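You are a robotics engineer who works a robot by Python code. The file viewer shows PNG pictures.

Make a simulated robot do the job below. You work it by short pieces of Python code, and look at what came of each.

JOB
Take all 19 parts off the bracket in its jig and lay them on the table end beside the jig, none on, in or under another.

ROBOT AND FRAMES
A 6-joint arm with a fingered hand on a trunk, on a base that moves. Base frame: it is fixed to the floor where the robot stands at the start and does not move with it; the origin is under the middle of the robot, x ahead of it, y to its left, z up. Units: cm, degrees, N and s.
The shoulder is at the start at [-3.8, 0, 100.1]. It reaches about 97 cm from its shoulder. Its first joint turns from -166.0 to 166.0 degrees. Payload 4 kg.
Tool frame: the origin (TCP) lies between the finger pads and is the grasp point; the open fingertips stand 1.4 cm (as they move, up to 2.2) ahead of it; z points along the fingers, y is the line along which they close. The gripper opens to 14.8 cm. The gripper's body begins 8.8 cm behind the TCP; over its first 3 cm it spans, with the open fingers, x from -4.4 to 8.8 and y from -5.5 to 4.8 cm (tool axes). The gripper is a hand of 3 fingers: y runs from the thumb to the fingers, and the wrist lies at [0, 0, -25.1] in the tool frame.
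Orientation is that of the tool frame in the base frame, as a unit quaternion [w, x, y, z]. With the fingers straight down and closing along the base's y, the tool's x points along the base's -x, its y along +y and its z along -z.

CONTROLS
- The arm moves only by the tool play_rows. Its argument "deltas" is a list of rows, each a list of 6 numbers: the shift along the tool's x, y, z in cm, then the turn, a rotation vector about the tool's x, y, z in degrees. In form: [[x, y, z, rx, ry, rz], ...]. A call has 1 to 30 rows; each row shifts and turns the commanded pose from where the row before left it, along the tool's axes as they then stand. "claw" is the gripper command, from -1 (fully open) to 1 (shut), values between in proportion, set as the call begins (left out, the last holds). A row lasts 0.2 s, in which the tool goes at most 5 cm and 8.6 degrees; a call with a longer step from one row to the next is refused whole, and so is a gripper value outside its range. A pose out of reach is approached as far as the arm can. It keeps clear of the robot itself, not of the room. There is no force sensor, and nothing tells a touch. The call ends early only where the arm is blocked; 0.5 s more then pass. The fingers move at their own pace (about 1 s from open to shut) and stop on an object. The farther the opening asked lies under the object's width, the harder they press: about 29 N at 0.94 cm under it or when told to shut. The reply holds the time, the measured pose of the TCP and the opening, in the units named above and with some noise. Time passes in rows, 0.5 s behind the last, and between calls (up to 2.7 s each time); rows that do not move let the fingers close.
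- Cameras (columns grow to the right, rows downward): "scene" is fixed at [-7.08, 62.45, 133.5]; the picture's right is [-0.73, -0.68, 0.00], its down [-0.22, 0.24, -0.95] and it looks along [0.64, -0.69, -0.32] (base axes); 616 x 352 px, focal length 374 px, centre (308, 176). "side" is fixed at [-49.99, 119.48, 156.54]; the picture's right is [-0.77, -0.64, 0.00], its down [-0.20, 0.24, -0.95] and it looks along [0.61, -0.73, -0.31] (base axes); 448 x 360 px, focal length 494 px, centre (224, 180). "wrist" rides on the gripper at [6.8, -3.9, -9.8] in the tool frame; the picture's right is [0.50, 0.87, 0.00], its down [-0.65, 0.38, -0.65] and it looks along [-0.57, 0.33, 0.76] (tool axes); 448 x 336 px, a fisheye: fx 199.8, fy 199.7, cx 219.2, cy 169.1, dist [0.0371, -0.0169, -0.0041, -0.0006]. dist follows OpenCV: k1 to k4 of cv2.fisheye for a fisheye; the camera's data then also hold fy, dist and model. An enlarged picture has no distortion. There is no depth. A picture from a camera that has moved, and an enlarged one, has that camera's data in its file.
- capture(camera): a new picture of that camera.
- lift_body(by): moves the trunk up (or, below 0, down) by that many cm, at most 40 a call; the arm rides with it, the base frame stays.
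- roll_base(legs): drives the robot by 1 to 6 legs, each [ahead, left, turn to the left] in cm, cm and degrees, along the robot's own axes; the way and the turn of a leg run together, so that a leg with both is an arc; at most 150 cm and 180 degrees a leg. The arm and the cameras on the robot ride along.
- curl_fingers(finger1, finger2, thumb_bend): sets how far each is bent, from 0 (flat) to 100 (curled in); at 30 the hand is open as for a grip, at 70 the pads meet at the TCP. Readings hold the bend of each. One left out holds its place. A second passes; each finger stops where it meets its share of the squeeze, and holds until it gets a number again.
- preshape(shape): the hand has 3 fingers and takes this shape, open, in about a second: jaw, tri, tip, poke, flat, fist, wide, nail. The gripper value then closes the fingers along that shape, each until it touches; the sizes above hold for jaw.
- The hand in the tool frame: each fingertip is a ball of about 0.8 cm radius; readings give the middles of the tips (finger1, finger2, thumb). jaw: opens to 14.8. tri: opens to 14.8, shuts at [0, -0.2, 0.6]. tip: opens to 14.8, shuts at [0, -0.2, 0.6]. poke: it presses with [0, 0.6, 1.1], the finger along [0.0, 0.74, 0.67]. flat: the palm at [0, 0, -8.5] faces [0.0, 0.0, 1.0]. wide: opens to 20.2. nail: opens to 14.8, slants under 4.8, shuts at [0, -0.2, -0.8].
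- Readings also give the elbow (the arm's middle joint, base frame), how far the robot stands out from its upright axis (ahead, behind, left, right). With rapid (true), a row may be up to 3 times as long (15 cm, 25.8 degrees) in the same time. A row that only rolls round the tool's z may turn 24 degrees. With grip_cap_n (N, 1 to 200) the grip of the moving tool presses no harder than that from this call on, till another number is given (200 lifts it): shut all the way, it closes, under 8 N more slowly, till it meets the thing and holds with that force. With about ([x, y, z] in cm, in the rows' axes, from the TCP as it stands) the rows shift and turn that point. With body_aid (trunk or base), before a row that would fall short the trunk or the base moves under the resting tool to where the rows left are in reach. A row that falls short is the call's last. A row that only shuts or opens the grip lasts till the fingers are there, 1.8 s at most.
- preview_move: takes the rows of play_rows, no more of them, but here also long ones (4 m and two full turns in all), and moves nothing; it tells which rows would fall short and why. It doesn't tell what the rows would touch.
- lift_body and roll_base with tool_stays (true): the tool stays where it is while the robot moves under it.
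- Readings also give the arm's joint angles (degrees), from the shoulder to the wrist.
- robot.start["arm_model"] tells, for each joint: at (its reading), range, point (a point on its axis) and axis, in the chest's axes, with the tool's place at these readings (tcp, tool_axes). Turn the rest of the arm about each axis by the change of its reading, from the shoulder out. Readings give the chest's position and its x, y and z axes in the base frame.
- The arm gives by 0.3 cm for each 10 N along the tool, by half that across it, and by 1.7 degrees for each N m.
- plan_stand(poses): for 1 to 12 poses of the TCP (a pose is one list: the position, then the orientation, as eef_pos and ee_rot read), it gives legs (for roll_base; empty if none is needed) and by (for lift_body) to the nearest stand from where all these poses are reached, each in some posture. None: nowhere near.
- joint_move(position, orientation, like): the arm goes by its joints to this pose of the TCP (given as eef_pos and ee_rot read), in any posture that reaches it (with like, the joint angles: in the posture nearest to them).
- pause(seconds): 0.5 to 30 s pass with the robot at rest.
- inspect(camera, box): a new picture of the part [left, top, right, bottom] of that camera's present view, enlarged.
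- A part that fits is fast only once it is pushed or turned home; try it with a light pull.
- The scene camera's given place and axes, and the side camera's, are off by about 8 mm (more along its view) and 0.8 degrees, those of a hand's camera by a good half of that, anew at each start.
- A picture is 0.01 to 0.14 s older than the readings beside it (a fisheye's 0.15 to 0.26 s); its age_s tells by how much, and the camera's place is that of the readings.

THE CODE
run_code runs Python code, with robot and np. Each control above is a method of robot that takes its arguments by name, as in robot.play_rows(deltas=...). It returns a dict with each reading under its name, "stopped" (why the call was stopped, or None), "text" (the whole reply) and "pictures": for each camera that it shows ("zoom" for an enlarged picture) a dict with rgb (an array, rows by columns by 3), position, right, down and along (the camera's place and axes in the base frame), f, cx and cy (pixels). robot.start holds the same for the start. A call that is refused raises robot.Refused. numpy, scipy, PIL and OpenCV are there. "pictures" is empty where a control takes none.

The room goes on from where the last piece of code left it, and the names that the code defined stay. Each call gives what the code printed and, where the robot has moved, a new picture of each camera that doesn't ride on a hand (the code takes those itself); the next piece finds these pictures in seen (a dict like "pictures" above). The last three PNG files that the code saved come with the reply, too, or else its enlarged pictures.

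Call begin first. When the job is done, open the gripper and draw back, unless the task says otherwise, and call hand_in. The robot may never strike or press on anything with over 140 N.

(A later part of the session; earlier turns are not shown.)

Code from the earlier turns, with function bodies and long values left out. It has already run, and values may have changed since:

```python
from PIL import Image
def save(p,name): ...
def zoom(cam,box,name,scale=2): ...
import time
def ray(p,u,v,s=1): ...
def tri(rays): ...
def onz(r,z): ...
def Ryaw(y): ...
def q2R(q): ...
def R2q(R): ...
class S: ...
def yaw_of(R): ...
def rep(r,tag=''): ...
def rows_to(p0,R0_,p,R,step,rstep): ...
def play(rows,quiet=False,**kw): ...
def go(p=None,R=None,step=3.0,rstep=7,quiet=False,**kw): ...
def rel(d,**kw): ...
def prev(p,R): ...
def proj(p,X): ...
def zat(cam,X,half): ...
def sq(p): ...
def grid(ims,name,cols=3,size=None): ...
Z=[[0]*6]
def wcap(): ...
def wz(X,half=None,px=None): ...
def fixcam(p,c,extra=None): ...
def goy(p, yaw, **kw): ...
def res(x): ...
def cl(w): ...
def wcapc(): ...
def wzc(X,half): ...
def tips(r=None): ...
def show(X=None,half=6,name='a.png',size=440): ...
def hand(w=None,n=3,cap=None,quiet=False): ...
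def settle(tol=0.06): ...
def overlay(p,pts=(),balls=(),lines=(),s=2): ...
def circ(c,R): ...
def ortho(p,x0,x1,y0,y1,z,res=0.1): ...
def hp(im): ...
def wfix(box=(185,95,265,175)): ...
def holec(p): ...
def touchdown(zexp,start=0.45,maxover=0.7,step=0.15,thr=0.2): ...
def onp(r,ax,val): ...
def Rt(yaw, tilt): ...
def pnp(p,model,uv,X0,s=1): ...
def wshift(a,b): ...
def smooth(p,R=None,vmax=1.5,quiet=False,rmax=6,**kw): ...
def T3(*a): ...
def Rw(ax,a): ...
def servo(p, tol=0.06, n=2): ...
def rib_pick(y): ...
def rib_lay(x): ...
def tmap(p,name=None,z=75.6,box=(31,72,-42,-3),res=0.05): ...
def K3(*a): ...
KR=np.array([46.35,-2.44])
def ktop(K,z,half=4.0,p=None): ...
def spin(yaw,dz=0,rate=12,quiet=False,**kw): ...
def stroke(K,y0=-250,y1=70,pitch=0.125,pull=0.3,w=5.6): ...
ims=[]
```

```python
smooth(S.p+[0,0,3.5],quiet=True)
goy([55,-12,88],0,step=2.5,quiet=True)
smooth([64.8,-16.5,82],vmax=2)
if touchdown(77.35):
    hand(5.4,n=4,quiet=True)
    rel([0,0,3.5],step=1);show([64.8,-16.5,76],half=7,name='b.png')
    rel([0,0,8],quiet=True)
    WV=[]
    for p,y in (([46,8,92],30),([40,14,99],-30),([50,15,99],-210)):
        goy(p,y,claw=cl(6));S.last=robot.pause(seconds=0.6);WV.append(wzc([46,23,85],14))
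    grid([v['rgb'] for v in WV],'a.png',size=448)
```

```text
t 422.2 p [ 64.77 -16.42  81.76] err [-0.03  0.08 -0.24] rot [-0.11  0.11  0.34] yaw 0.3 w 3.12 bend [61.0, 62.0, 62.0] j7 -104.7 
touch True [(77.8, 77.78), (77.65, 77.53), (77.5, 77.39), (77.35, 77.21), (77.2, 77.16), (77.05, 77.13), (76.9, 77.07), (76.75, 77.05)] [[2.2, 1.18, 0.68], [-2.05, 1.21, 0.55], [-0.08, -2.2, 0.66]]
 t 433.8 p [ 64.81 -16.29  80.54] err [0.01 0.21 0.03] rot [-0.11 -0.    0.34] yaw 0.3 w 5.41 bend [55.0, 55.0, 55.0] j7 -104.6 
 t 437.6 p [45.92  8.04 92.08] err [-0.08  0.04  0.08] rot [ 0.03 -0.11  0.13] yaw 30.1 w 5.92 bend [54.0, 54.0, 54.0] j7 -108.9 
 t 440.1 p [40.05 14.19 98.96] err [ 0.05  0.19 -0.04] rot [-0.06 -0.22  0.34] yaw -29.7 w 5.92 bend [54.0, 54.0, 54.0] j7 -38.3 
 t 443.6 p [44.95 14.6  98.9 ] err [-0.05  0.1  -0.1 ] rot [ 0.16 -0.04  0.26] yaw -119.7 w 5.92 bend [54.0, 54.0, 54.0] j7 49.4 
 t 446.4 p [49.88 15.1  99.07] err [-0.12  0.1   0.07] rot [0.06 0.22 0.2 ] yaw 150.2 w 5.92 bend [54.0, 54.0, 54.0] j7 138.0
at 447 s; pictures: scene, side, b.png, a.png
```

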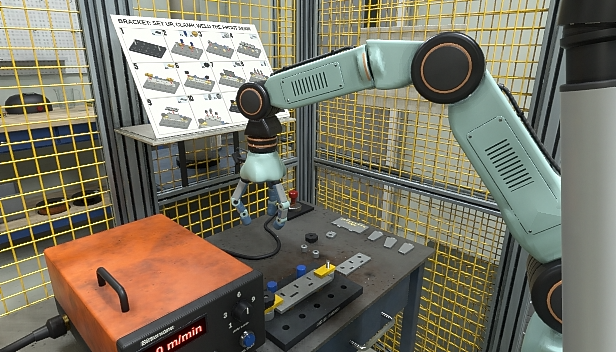

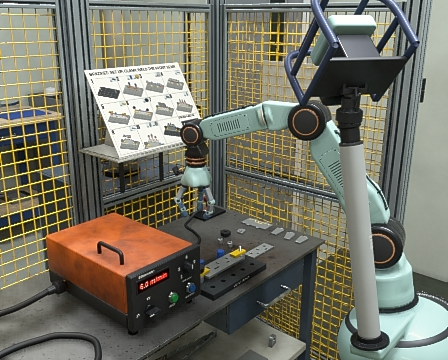

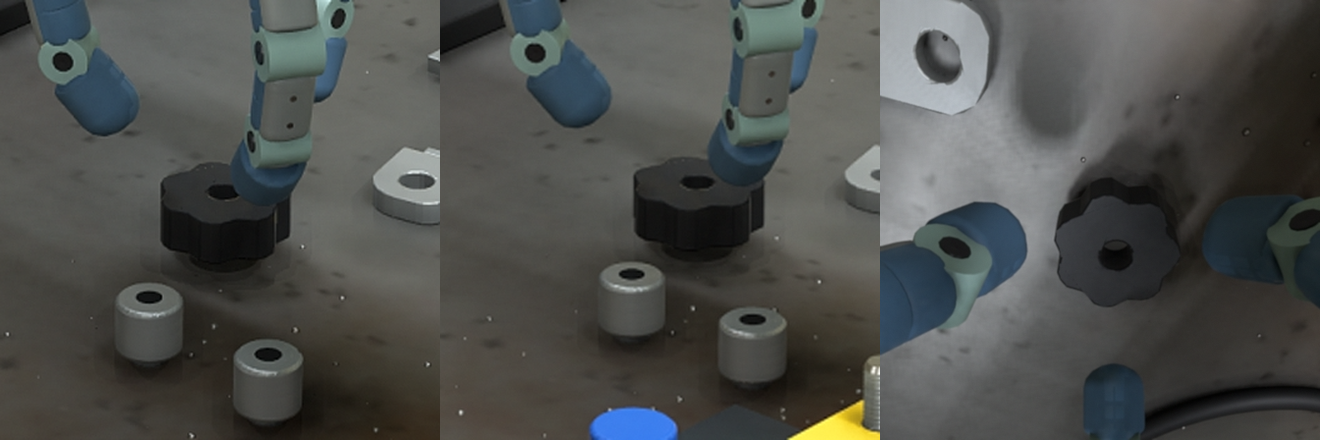

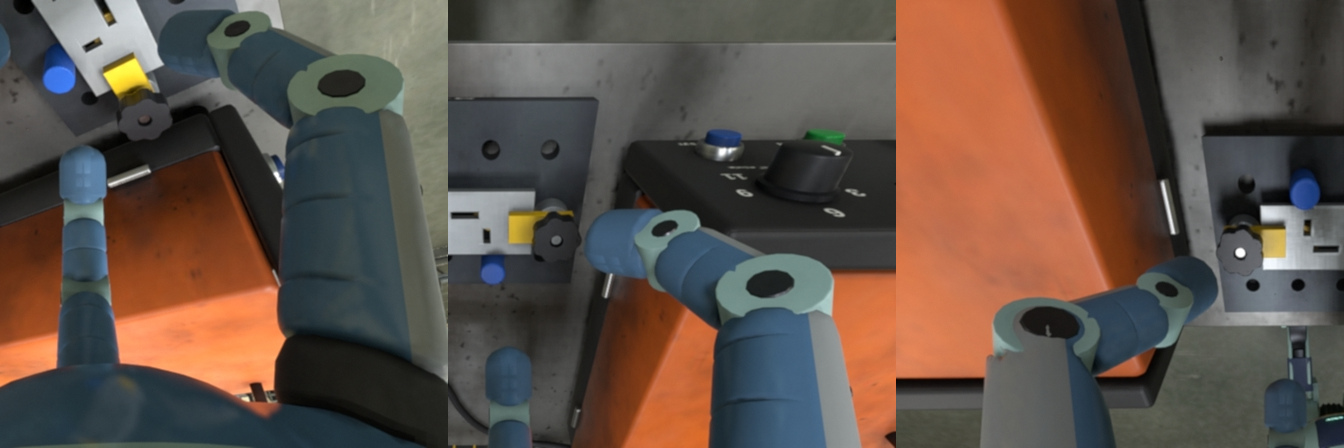

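```python
WV=[]
for p,y in (([50,22,103],-210),([46,10,102],-300+0),([44,22,103],-30),([46,12,100],50)):
    if y==-300: y=-250
    goy(p,y,claw=-1,quiet=True);S.last=robot.pause(seconds=0.6);WV.append(wzc([46,23.5,86],12))
grid([v['rgb'] for v in WV],'a.png',size=672,cols=2)
```

```text
at 461 s; pictures: scene, side, a.png
```

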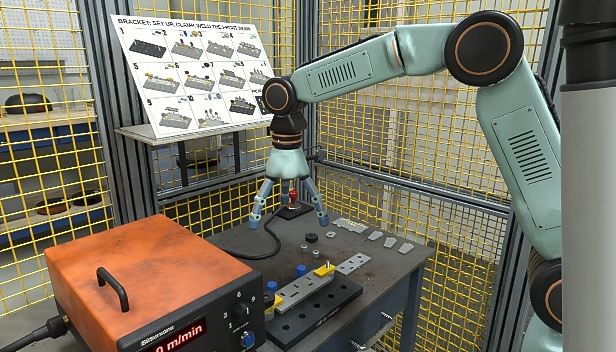

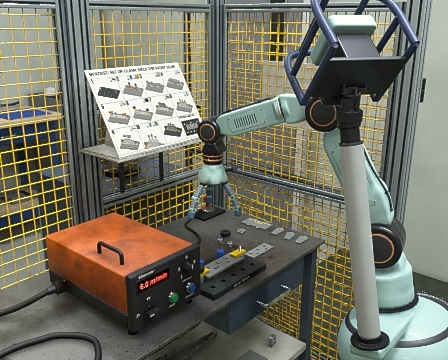

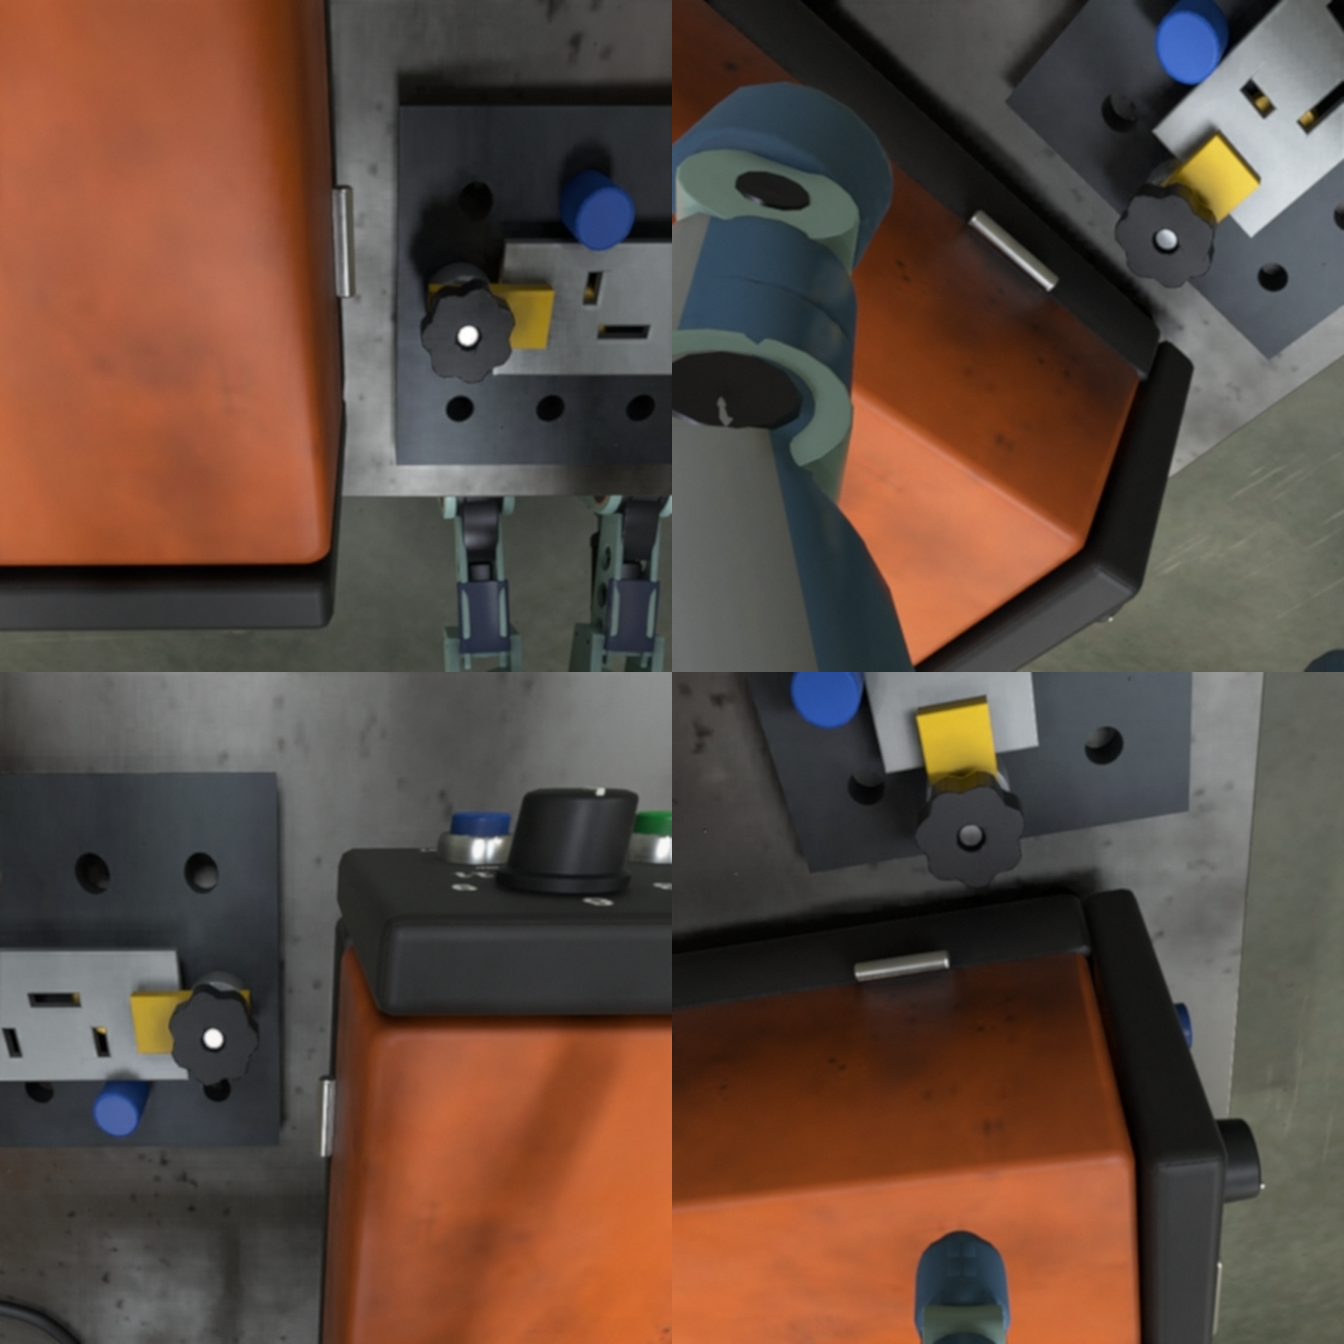

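```python
def W3(*a): return tri([ray(WV[i],(u%672)/1.5,(v%672)/1.5) for i,u,v in a])
print('knobL stud',W3((0,468,335),(1,1166,239),(2,213,1038),(3,971,834)))
print('hinge front',W3((0,346,296),(1,1053,285),(2,328,1078),(3,948,961)))
print('hinge back',W3((0,343,187),(1,974,218),(2,326,1156),(3,856,971)))
print('orange top front corner',W3((0,320,556),(1,1080,545),(2,378,1036),(3,1128,1158)))
print('orange bottom front',W3((1,1141,378),(2,345,950),(3,1088,955)))
print('bezel top front',W3((0,326,622),(1,1136,588),(2,386,925),(3,1219,1157)))
print('bezel bottom front',W3((1,1192,368),(2,342,853),(3,1131,892)))
print('wall y by silhouette',onz(ray(WV[0],333/1.5,250/1.5),81),onz(ray(WV[0],344/1.5,410/1.5),77),onz(ray(WV[0],335/1.5,570/1.5),93))
```

```text
knobL stud (array([46.32, 18.6 , 82.22]), array([0.08, 0.1 , 0.07, 0.06]))
hinge front (array([48.11, 23.9 , 82.47]), array([0.12, 0.08, 0.06, 0.1 ]))
hinge back (array([52.05, 23.87, 82.44]), array([0.1 , 0.04, 0.1 , 0.15]))
orange top front corner (array([42.7 , 24.61, 93.52]), array([0.06, 0.04, 0.06, 0.02]))
orange bottom front (array([42.58, 24.42, 82.76]), array([0.08, 0.04, 0.11]))
bezel top front (array([39.96, 24.56, 93.88]), array([0.1 , 0.11, 0.15, 0.08]))
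bezel bottom front (array([39.88, 24.56, 78.34]), array([0.12, 0.17, 0.08]))
wall y by silhouette [49.4  24.45 81.  ] [40.3  24.54 77.  ] [41.62 24.22 93.  ]
at 461 s; pictures: none, as the robot has not moved
```

```python
KL=np.array([46.37,18.57])
goy([46.37,14,99],0,claw=cl(4.9),quiet=True)
smooth([*KL,97],vmax=2,quiet=True)
smooth([*KL,85],vmax=1.5)
go([*KL,82.35],step=0.5);settle();rep(S.last)
ims=[wzc([46,20,84],9)['rgb'],sq(zat('scene',[46,19,86],9))]
spin(-15,rate=5)
ims+=[wzc([46,20,84],9)['rgb'],sq(zat('scene',[46,19,86],9))]
grid(ims,'a.png',cols=2,size=560)
Image.fromarray(wcap()['rgb']).resize((896,672),Image.LANCZOS).save('b.png')
```

```text
t 466.6 p [46.3  18.64 85.09] err [-0.07  0.07  0.09] rot [0.11 0.23 0.23] yaw 0.2 w 4.9 bend [57.0, 57.0, 57.0] j7 -66.0 
 t 468.1 p [46.26 18.65 82.43] err [-0.11  0.08  0.08] rot [0.11 0.23 0.23] yaw 0.2 w 4.9 bend [57.0, 57.0, 57.0] j7 -65.9 
 t 468.6 p [46.24 18.65 82.44] err [-0.13  0.08  0.09] rot [0.11 0.23 0.23] yaw 0.2 w 4.9 bend [57.0, 57.0, 57.0] j7 -65.9 
 t 469.6 p [46.25 18.71 82.39] err [-0.12  0.14  0.04] rot [ 0.11 -0.01  0.3 ] yaw -14.7 w 4.9 bend [57.0, 57.0, 57.0] j7 -50.6
at 470 s; pictures: scene, side, a.png, b.png
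```

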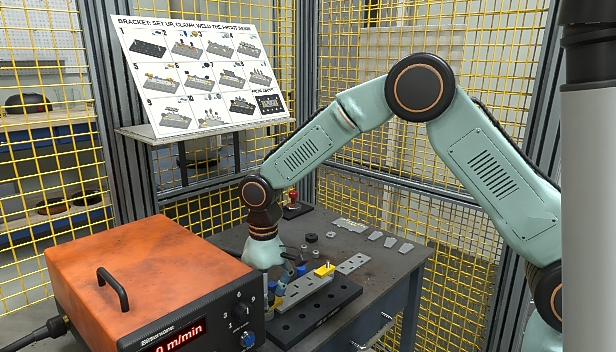

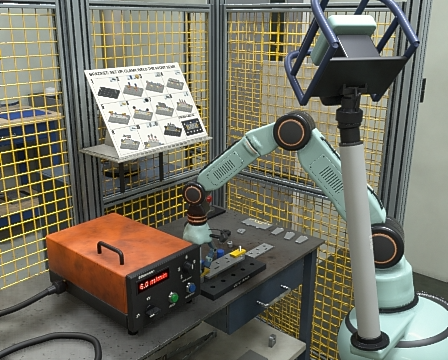

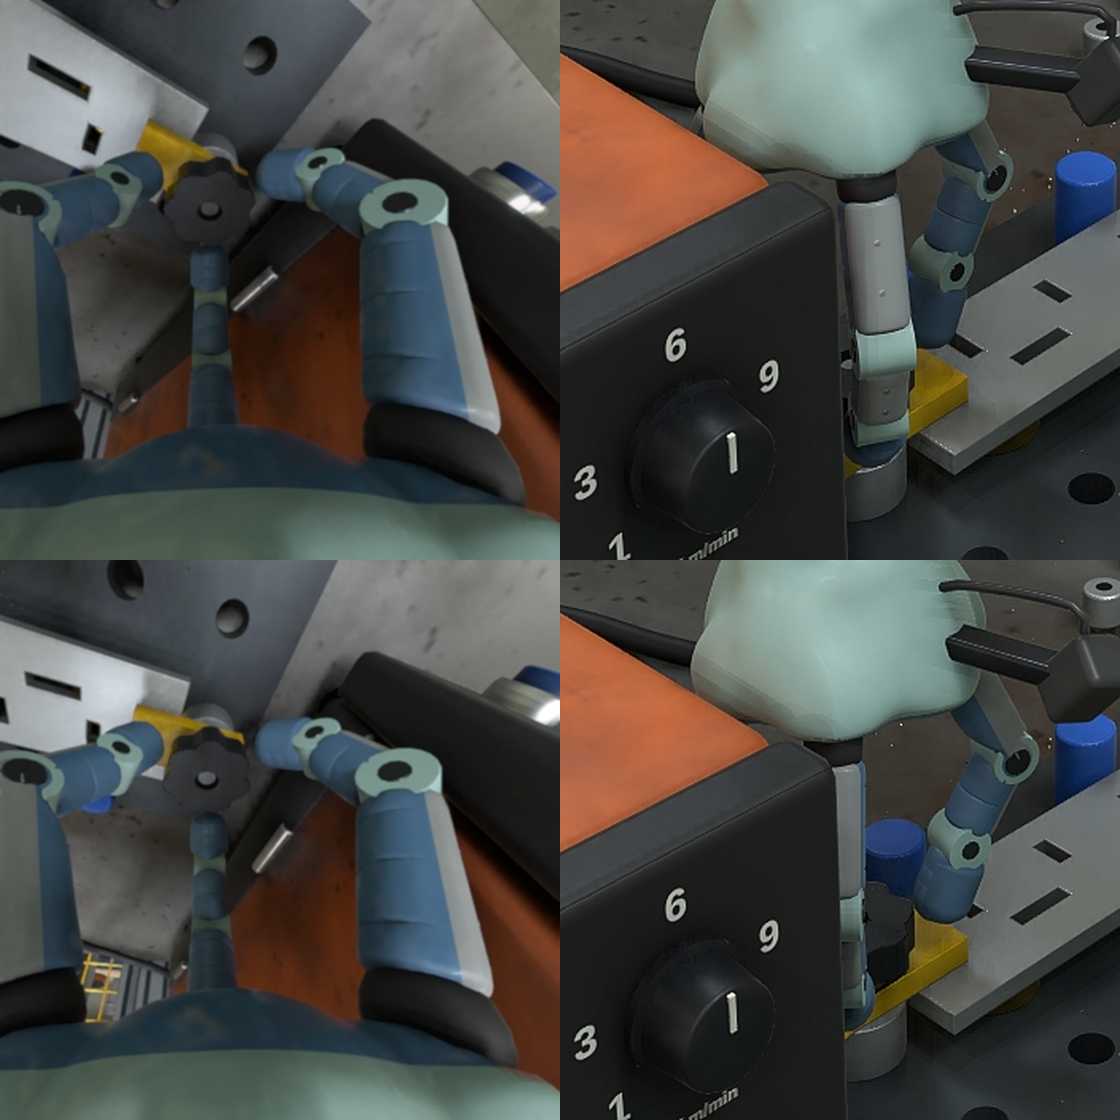

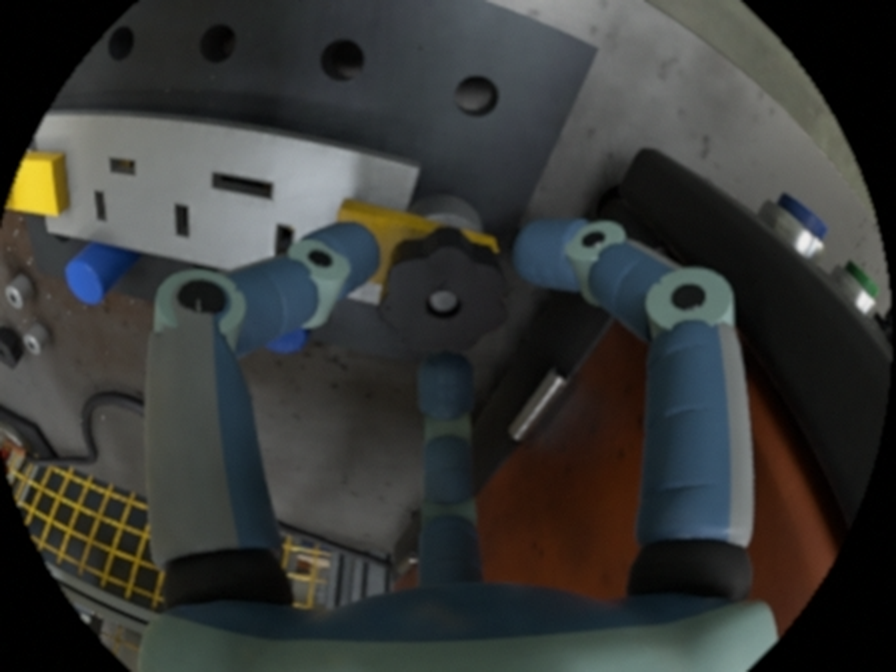

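```python
KLc=np.array([46.42,18.48]);S.kz=82.35;S.kturn=0
def sstroke(pics=False,pull=0,a=15):
    ims=[]
    if S.yaw!=-a:
        hand(4.9,n=3,quiet=True)
        go([*KLc,S.kz],quiet=True) if np.abs(S.p-[*KLc,S.kz]).max()>0.03 else None
        spin(-a,rate=10,quiet=True)
    if pics: ims.append(ktop(KL,S.kz,3))
    hand(None,n=3,cap=20,quiet=True);w=S.last['gripper_width']
    if pics: ims.append(ktop(KL,S.kz,3))
    spin(a,rate=10,quiet=True);r=S.last
    if pics: ims.append(ktop(KL,S.kz,3))
    S.kturn+=34;S.kz+=0.15*34/360
    e=None
    if pull:
        z1=r['eef_pos'][2];rel([0,0,pull],quiet=True);settle();e=S.last['eef_pos'][2]-S.p[2]
        if e<-0.12: go([*KLc,S.kz],quiet=True)
    print('%.2f'%(S.kturn/360),r['eef_pos'],'yaw %.1f'%yaw_of(q2R(r['ee_rot'])),w,r['bend'],'' if e is None else 'pull err %.2f'%e)
    return e,ims
go([*KLc,82.35],quiet=True)
t0=time.time();ims=[]
for i in range(3): ims+=sstroke(True)[1]
print(time.time()-t0)
grid(ims,'a.png',cols=3,size=400)
```

```text
0.09 [46.4, 18.67, 82.4] yaw 15.1 3.48 [61.0, 62.0, 60.0] 
0.19 [46.36, 18.52, 82.36] yaw 15.3 3.26 [61.0, 62.0, 62.0] 
0.28 [46.53, 18.43, 82.43] yaw 15.4 3.22 [61.0, 62.0, 62.0] 
40.775107860565186
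at 484 s; pictures: scene, side, a.png
```

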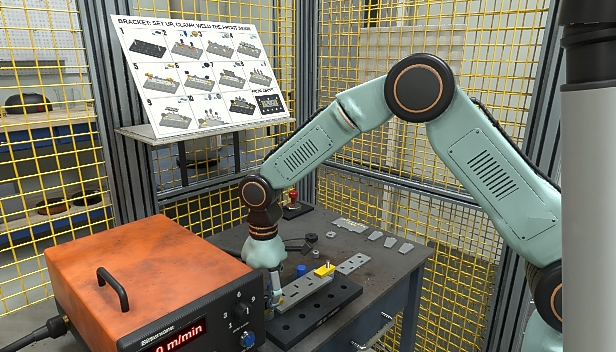

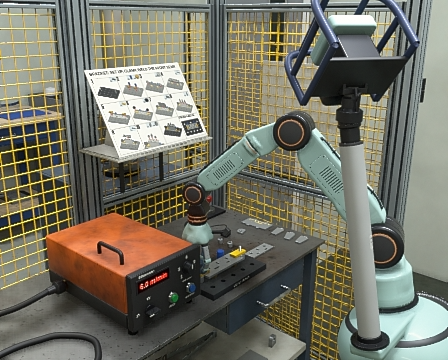

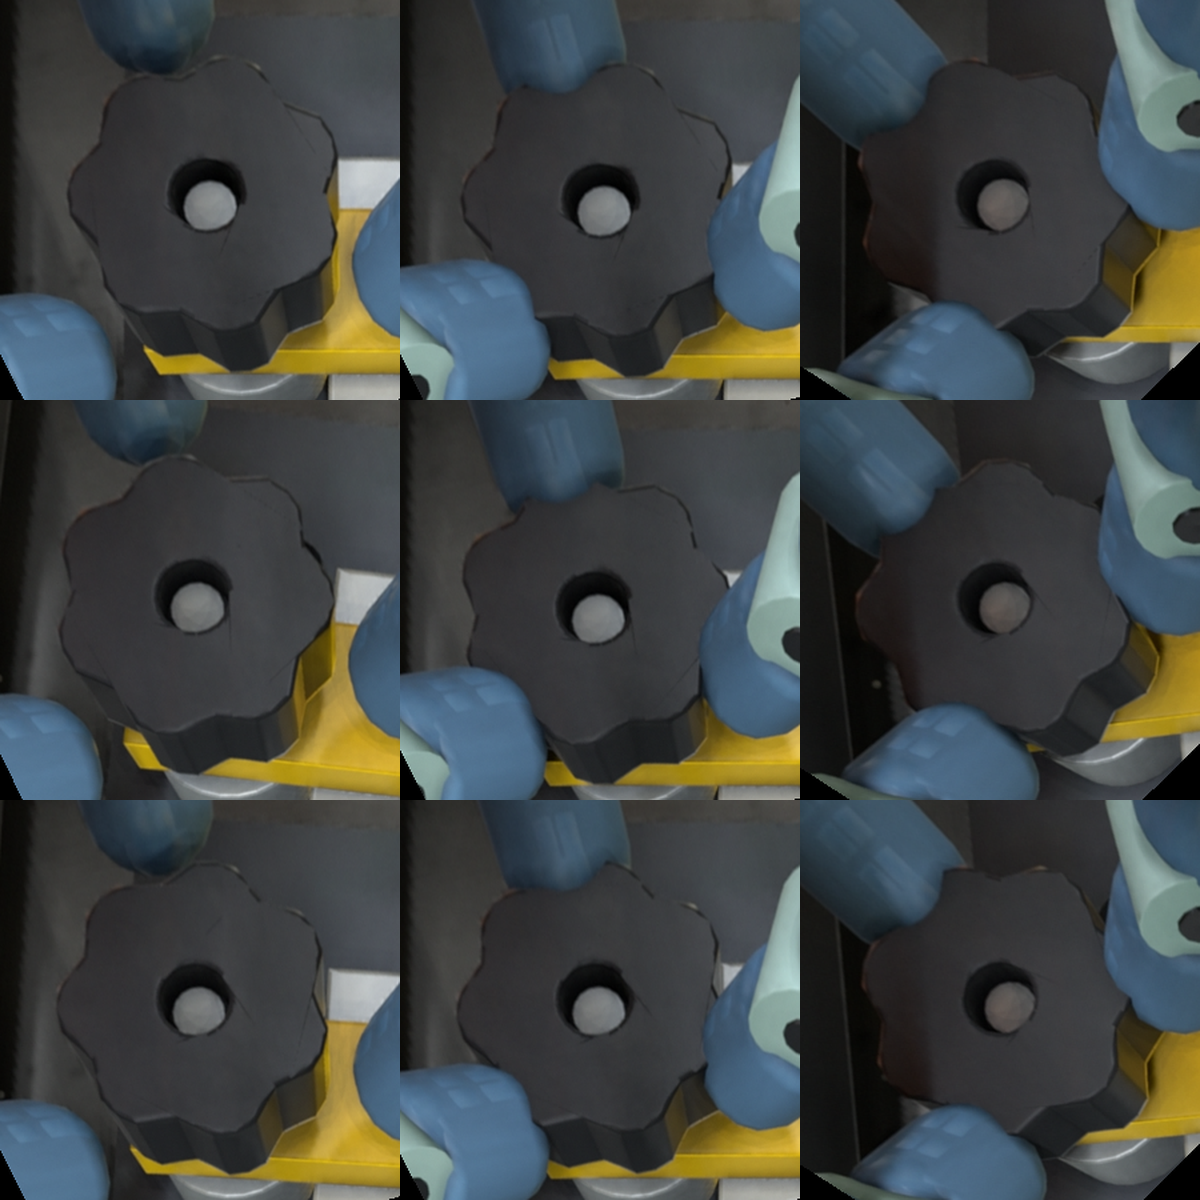

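```python
S.kturn=80
def many(n,pullevery=0):
    for i in range(n):
        e,_=sstroke(pull=0.35 if pullevery and i%pullevery==pullevery-1 else 0);S.kturn-=6;S.kz-=0.15*6/360
        if e is not None and e>=-0.12: print('free?');break
    grid([ktop(KL,S.kz,3),wzc([*KL,82],6)['rgb'],sq(zat('scene',[*KL,82],5))],'a.png')
t0=time.time();many(15);print(time.time()-t0)
```

```text
0.32 [46.45, 18.54, 82.4] yaw 15.4 3.28 [61.0, 62.0, 61.0] 
0.39 [46.49, 18.59, 82.41] yaw 15.3 3.32 [61.0, 62.0, 61.0] 
0.47 [46.47, 18.75, 82.51] yaw 15.4 3.41 [61.0, 62.0, 61.0] 
0.55 [46.32, 18.54, 82.49] yaw 15.4 3.28 [61.0, 62.0, 61.0] 
0.63 [46.33, 18.52, 82.47] yaw 15.2 3.28 [61.0, 62.0, 61.0] 
0.71 [46.42, 18.63, 82.45] yaw 15.4 3.64 [62.0, 62.0, 60.0] 
0.78 [46.36, 18.58, 82.43] yaw 15.1 3.4 [61.0, 62.0, 61.0] 
0.86 [46.4, 18.57, 82.5] yaw 15.3 3.41 [61.0, 62.0, 61.0] 
0.94 [46.42, 18.56, 82.5] yaw 15.1 3.39 [61.0, 62.0, 61.0] 
1.02 [46.4, 18.57, 82.52] yaw 15.1 3.37 [61.0, 62.0, 61.0] 
1.09 [46.43, 18.61, 82.64] yaw 15.2 3.26 [61.0, 62.0, 61.0] 
1.17 [46.37, 18.54, 82.52] yaw 15.2 3.26 [61.0, 62.0, 61.0] 
1.25 [46.4, 18.56, 82.65] yaw 15.2 3.37 [61.0, 62.0, 61.0] 
1.33 [46.38, 18.56, 82.58] yaw 15.1 3.35 [62.0, 62.0, 61.0] 
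1.41 [46.52, 18.61, 82.6] yaw 15.3 3.44 [61.0, 62.0, 61.0] 
109.26643705368042
at 564 s; pictures: scene, side, a.png
```

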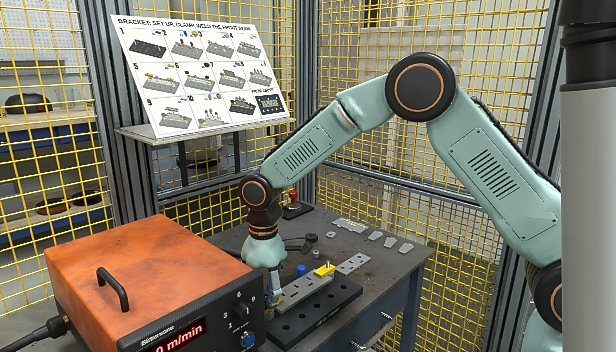

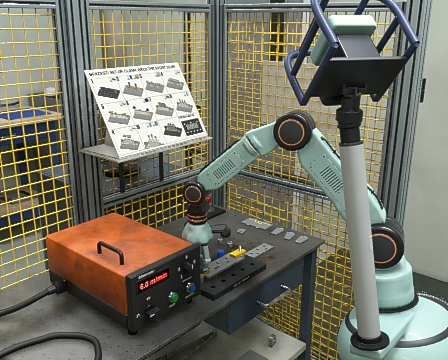

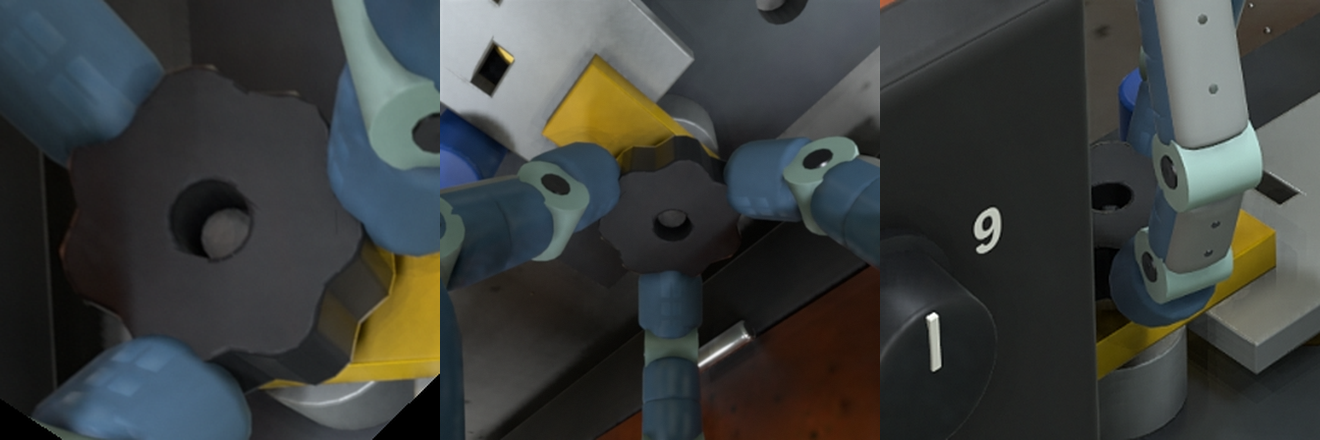

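```python
many(16)
```

```text
1.48 [46.41, 18.55, 82.66] yaw 15.2 3.44 [61.0, 62.0, 61.0] 
1.56 [46.37, 18.54, 82.74] yaw 15.1 3.38 [61.0, 62.0, 61.0] 
1.64 [46.37, 18.53, 82.73] yaw 15.3 3.28 [61.0, 62.0, 61.0] 
1.72 [46.35, 18.69, 82.73] yaw 15.2 3.26 [61.0, 62.0, 62.0] 
1.79 [46.54, 18.67, 82.74] yaw 15.2 3.4 [61.0, 62.0, 61.0] 
1.87 [46.44, 18.7, 82.8] yaw 15.3 3.48 [61.0, 62.0, 61.0] 
1.95 [46.4, 18.7, 82.75] yaw 14.9 3.38 [61.0, 62.0, 61.0] 
2.03 [46.52, 18.54, 82.7] yaw 15.1 3.26 [61.0, 62.0, 61.0] 
2.11 [46.37, 18.57, 82.84] yaw 15.3 3.35 [61.0, 62.0, 61.0] 
2.18 [46.39, 18.62, 82.84] yaw 15.2 3.37 [61.0, 62.0, 61.0] 
2.26 [46.41, 18.62, 82.87] yaw 15.2 3.52 [61.0, 62.0, 61.0] 
2.34 [46.62, 18.57, 82.96] yaw 15.1 3.31 [61.0, 62.0, 61.0] 
2.42 [46.42, 18.55, 82.96] yaw 15.4 3.21 [61.0, 62.0, 62.0] 
2.49 [46.44, 18.58, 82.93] yaw 14.9 3.21 [61.0, 62.0, 61.0] 
2.57 [46.49, 18.56, 82.82] yaw 15.1 3.37 [61.0, 62.0, 61.0] 
2.65 [46.38, 18.63, 82.86] yaw 15.3 3.46 [61.0, 62.0, 61.0]
at 648 s; pictures: scene, side, a.png
```

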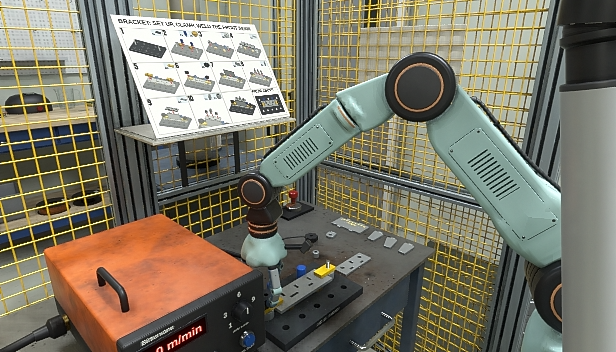

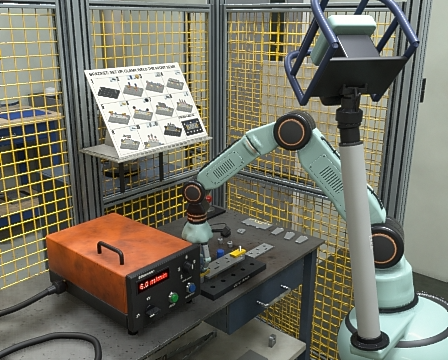

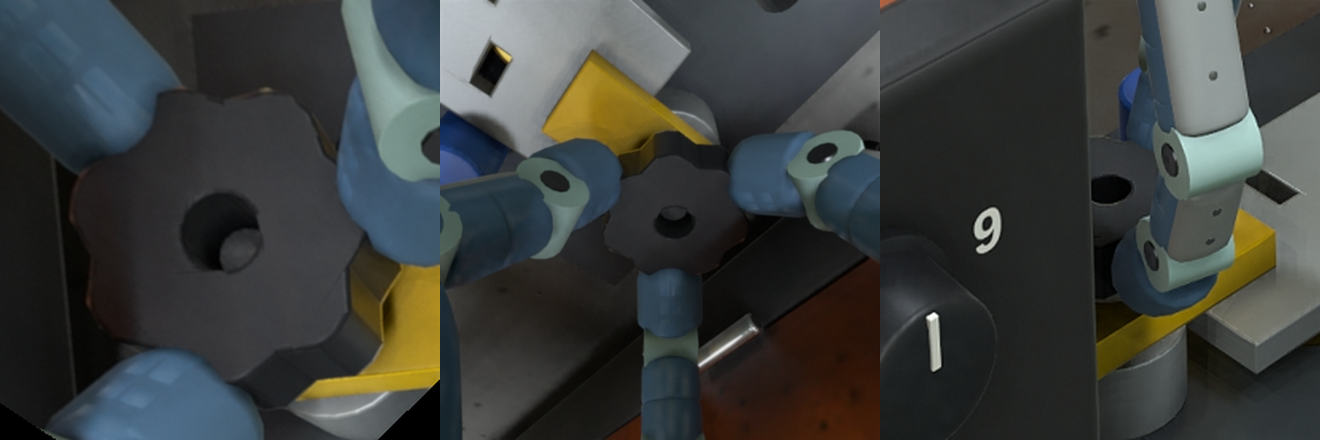

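```python
many(15,3)
```

```text
2.73 [46.39, 18.65, 82.85] yaw 15.3 3.46 [61.0, 62.0, 61.0] 
2.81 [46.47, 18.57, 82.88] yaw 15.5 3.36 [61.0, 62.0, 61.0] 
2.88 [46.44, 18.66, 82.95] yaw 15.2 3.41 [61.0, 63.0, 61.0] pull err 0.08
free?
at 664 s; pictures: scene, side, a.png
```

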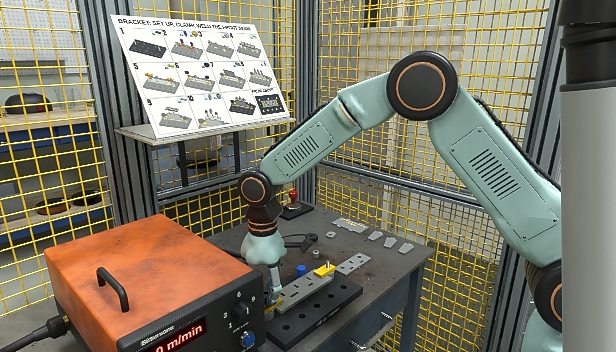

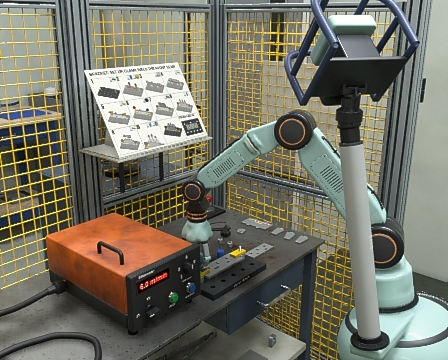

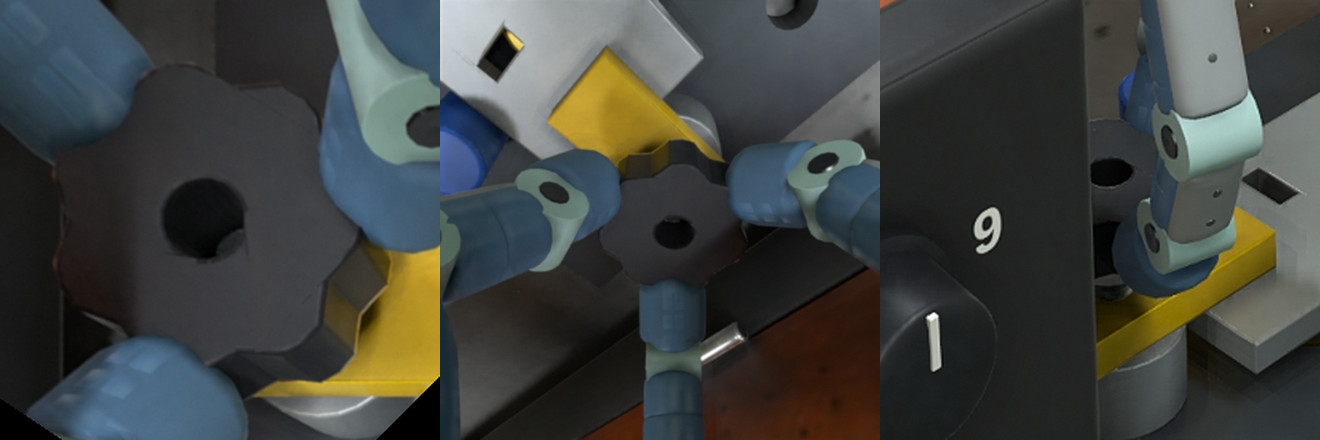

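```python
ok=True
for i in range(5):
    rel([0,0,0.35],quiet=True);settle();e=S.last['eef_pos'][2]-S.p[2];print(round(e,2),end=' ')
    if e<-0.35: ok=False;break
if ok:
    spin(0,rate=8,quiet=True)
    smooth(S.p+[0,0,2.5],quiet=True);show(S.p,half=6,name='b.png')
    smooth([47,8,88],vmax=2,quiet=True)
    goy([56,-20,87],-60,step=2.5,quiet=True)
    smooth([57.6,-25.8,81],vmax=2);print(S.last['fingertips'])
    if touchdown(77.3):
        hand(5.0,n=4,quiet=True)
        rel([0,0,3.5],step=1);show([57.6,-25.8,76],half=7)
```

```text
0.14 0.21 0.19 0.18 0.26  t 678.5 p [ 57.84 -25.65  81.11] err [0.24 0.15 0.11] rot [ 0.04 -0.16  0.1 ] yaw -59.9 w 3.4 bend [61.0, 63.0, 61.0] j7 -55.3 
[[2.23, 1.15, 0.48], [-1.96, 1.07, 0.56], [-0.03, -2.45, 0.54]]
touch True [(77.75, 77.96), (77.6, 77.75), (77.45, 77.59), (77.3, 77.49), (77.15, 77.45), (77.0, 77.41)] [[2.23, 1.15, 0.48], [-1.96, 1.07, 0.56], [-0.03, -2.45, 0.54]]
 t 687.6 p [ 57.82 -25.59  80.77] err [0.22 0.21 0.04] rot [ 0.04 -0.16  0.1 ] yaw -59.9 w 5.12 bend [56.0, 57.0, 57.0] j7 -55.3
at 688 s; pictures: scene, side, b.png, a.png
```

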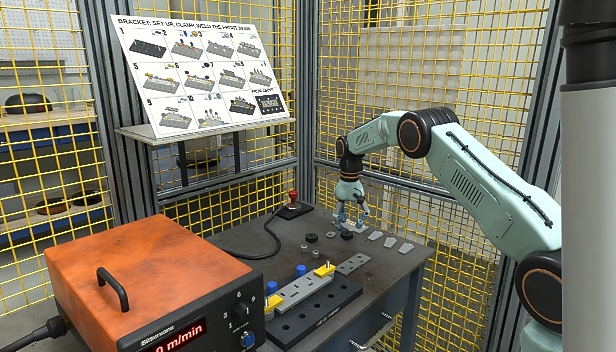

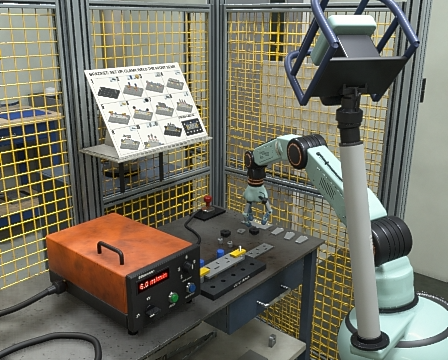

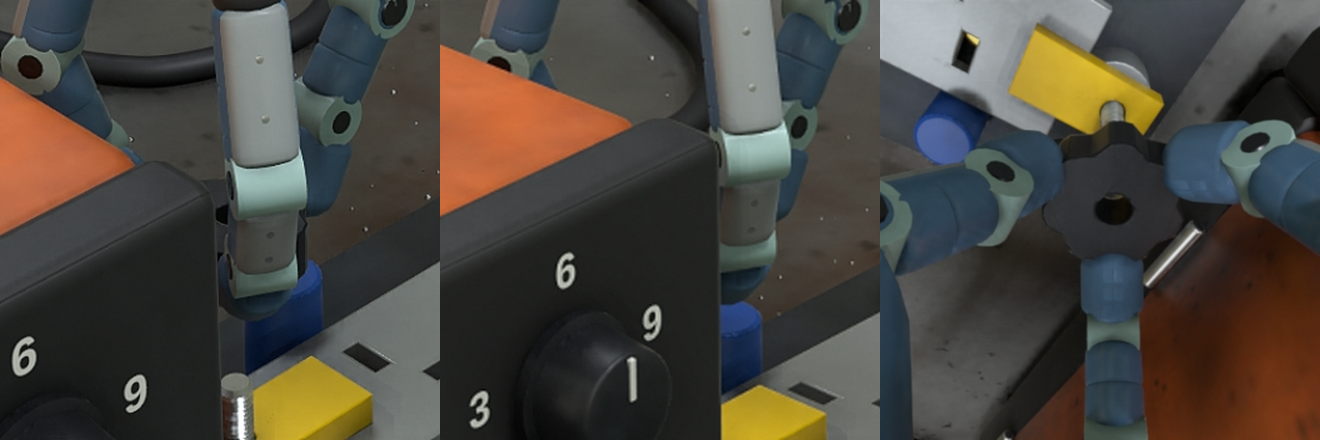

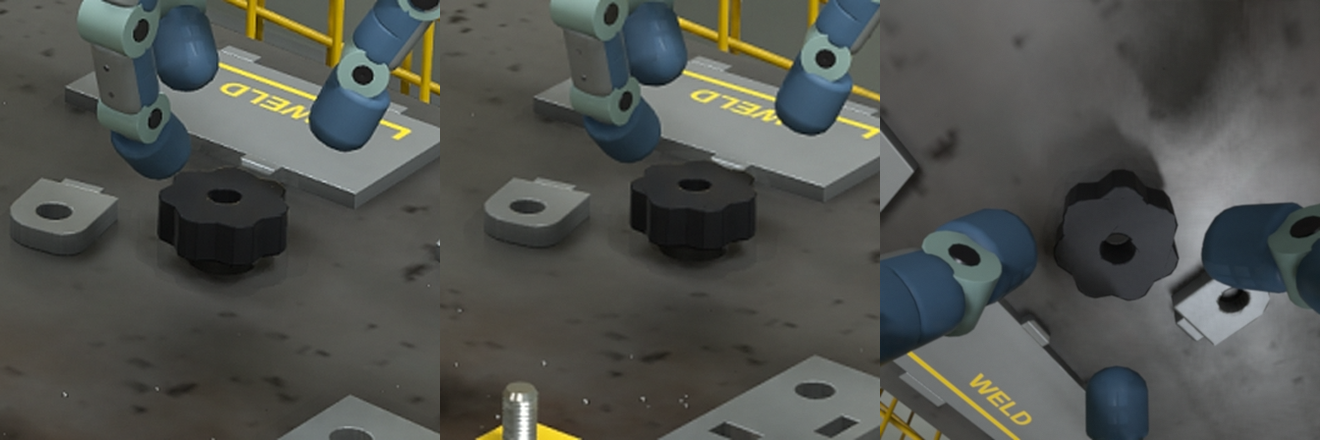

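```python
smooth([50,-22,84],vmax=2.5,quiet=True,claw=cl(3.4))
smooth([39,-18,80],vmax=2.5,quiet=True)
touchdown(76.6,start=0.45,maxover=0.6)
print(tips())
rel([0,0,3],step=1,quiet=True)
smooth([42,-8,88],vmax=2.5,quiet=True,claw=cl(9))
SV=[]
for p,y in (([46.3,-1.5,86],-30),([46.3,14,87],20)):
    goy(p,y,quiet=True);S.last=robot.pause(seconds=0.6);SV.append(wzc([46.3,-1.2 if p[1]<0 else 17.3,80],5.5))
grid([ortho(SV[0],42.35,50.35,-5.2,2.8,80.2,0.0125)[0],ortho(SV[1],42.35,50.35,13.3,21.3,80.2,0.0125)[0]],'a.png',size=640)
```

```text
touch True [(77.05, 77.19), (76.9, 77.06), (76.75, 76.91), (76.6, 76.73), (76.45, 76.61), (76.3, 76.44), (76.15, 76.42), (76.0, 76.4)] [[2.19, 1.29, 0.62], [-2.16, 1.36, 0.66], [-0.04, -2.52, 0.55]]
[[ 39.24 -15.45  75.83]
 [ 41.41 -19.19  75.88]
 [ 37.15 -19.19  75.87]]
at 707 s; pictures: scene, side, a.png
```

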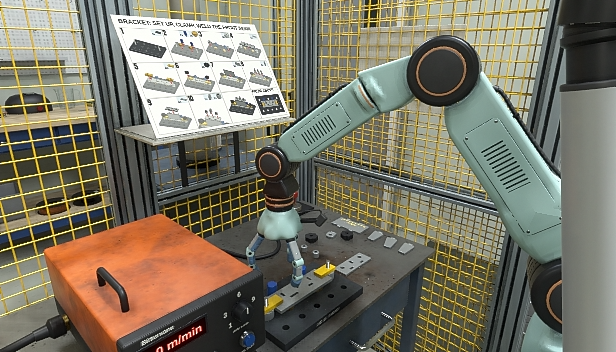

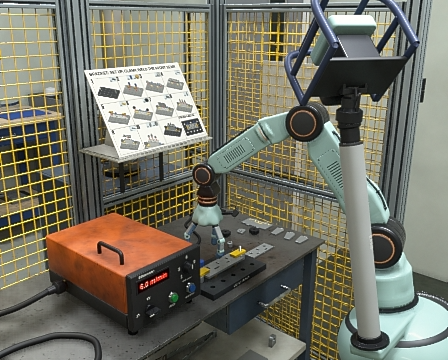

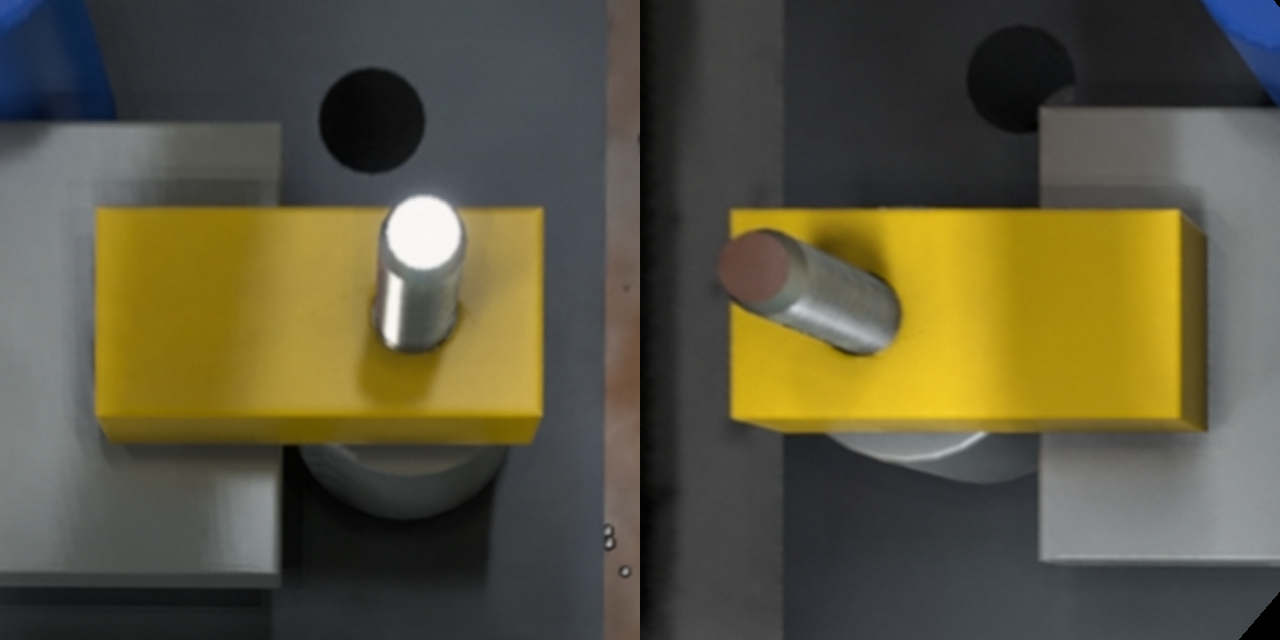

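```python
def goz(xy,z,step=0.6,ez=True):
    # go down to z, then take out the standing height error
    go([*xy,z+0.8],step=1.2,quiet=True);r=settle();e=np.clip(np.array(r['eef_pos'])-S.p,-0.2,0.2)
    go(np.array([*xy,z])-e*0.8,step=step/2,quiet=True);settle();print('want',[*xy,z],'at',S.last['eef_pos'])
goy([46.38,-2.4,86],0,claw=cl(4.4),quiet=True)
goz([46.38,-2.4],80.5)
a=wzc(S.p,5)['rgb']
hand(None,n=5,cap=15);b=wzc(S.p,5)['rgb']
def pull(total,step=0.35,lim=0.35):
    es=[]
    for i in range(int(np.ceil(total/step))):
        play(rows_to(S.p,S.R,S.p+[0,0,step],S.R,1,5)+Z,quiet=True);e=S.last['eef_pos'][2]-S.p[2];es.append(round(float(e),2))
        if e<-lim: print('held back',es);return False
    print('pull',es,S.last['fingertips']);return True
pull(3.0)
grid([a,b,wzc(S.p,5)['rgb'],sq(zat('scene',S.p-[0,0,1],5))],'a.png',cols=2)
```

```text
want [46.38, -2.4, 80.5] at [46.31, -2.4, 80.55]
 t 713.1 p [46.39 -2.6  80.64] err [ 0.08 -0.05  0.16] rot [ 0.11 -0.11  0.34] yaw 0.3 w 2.69 bend [63.0, 64.0, 63.0] j7 -94.2 
tips tool [[1.84, 1.01, 0.62], [-1.8, 0.89, 0.52], [-0.02, -2.04, 0.47]]
tips world [[44.55, -1.6, 80.02], [48.19, -1.7, 80.13], [46.42, -4.64, 80.17]]
pull [0.28, -0.05, 0.02, -0.07, 0.04, 0.02, -0.02, 0.09, 0.07] [[1.63, 0.52, 0.47], [-1.5, 0.65, 0.45], [0.04, -1.21, 0.32]]
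at 718 s; pictures: scene, side, a.png
```

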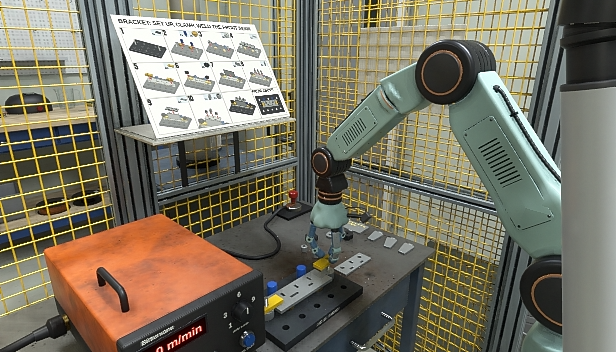

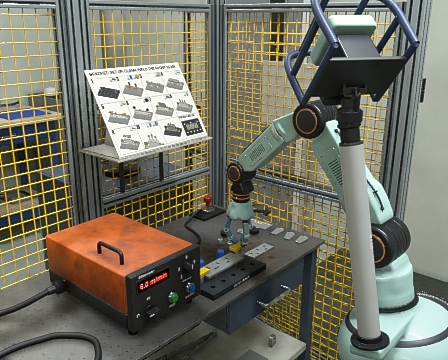

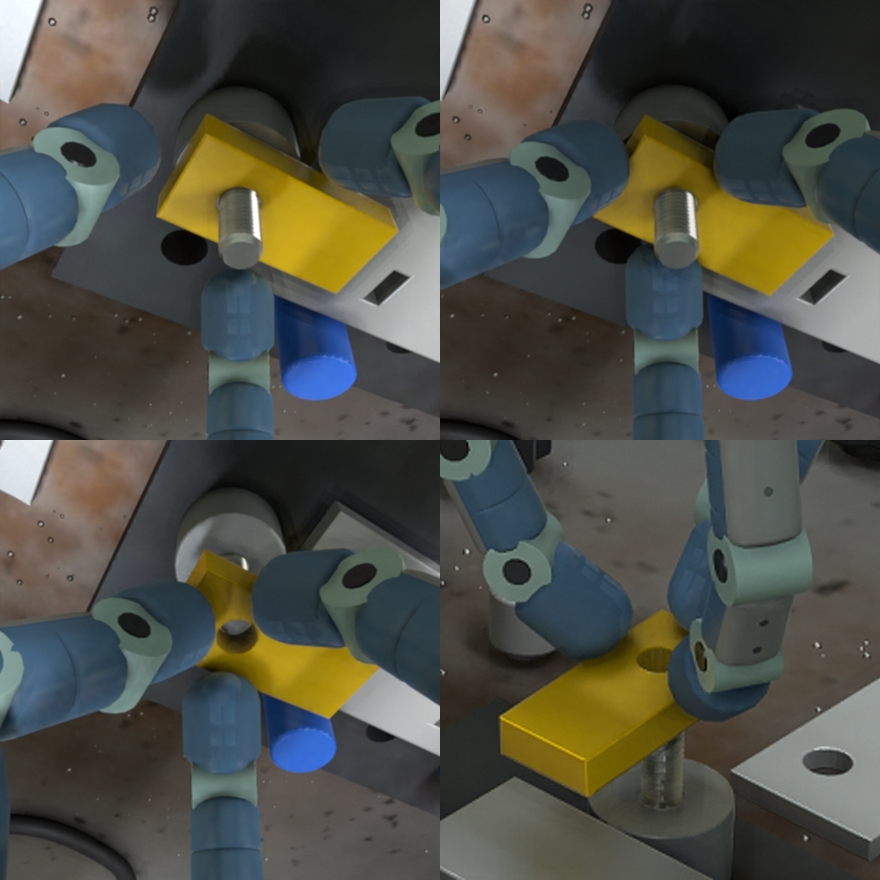

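```python
pw=wzc(S.p+[0,1,-1],4.5)
S.last=robot.pause(seconds=2);rep(S.last);print(S.last['fingertips'])
pw2=wzc(S.p+[0,1,-1],4.5);print(wshift(pw,pw2))
Image.fromarray(overlay(pw2,balls=[(t,0.7) for t in tips()])).save('a.png')
ps=zat('scene',S.p+[0,1,-1],3.5);Image.fromarray(ps['rgb']).resize((1232,704),Image.LANCZOS).save('b.png');print(tips())
```

```text
t 720.3 p [46.22 -2.41 83.84] err [-0.09  0.14  0.21] rot [ 0.23 -0.    0.23] yaw 0.2 w 2.1 bend [68.0, 68.0, 65.0] j7 -94.2 
[[1.12, 0.6, 0.29], [-1.21, 0.68, 0.33], [-0.06, -1.41, 0.42]]
[ -1.89 -13.63]
[[45.1  -1.81 83.55]
 [47.43 -1.72 83.51]
 [46.29 -3.82 83.41]]
at 720 s; pictures: scene, side, a.png, b.png
```

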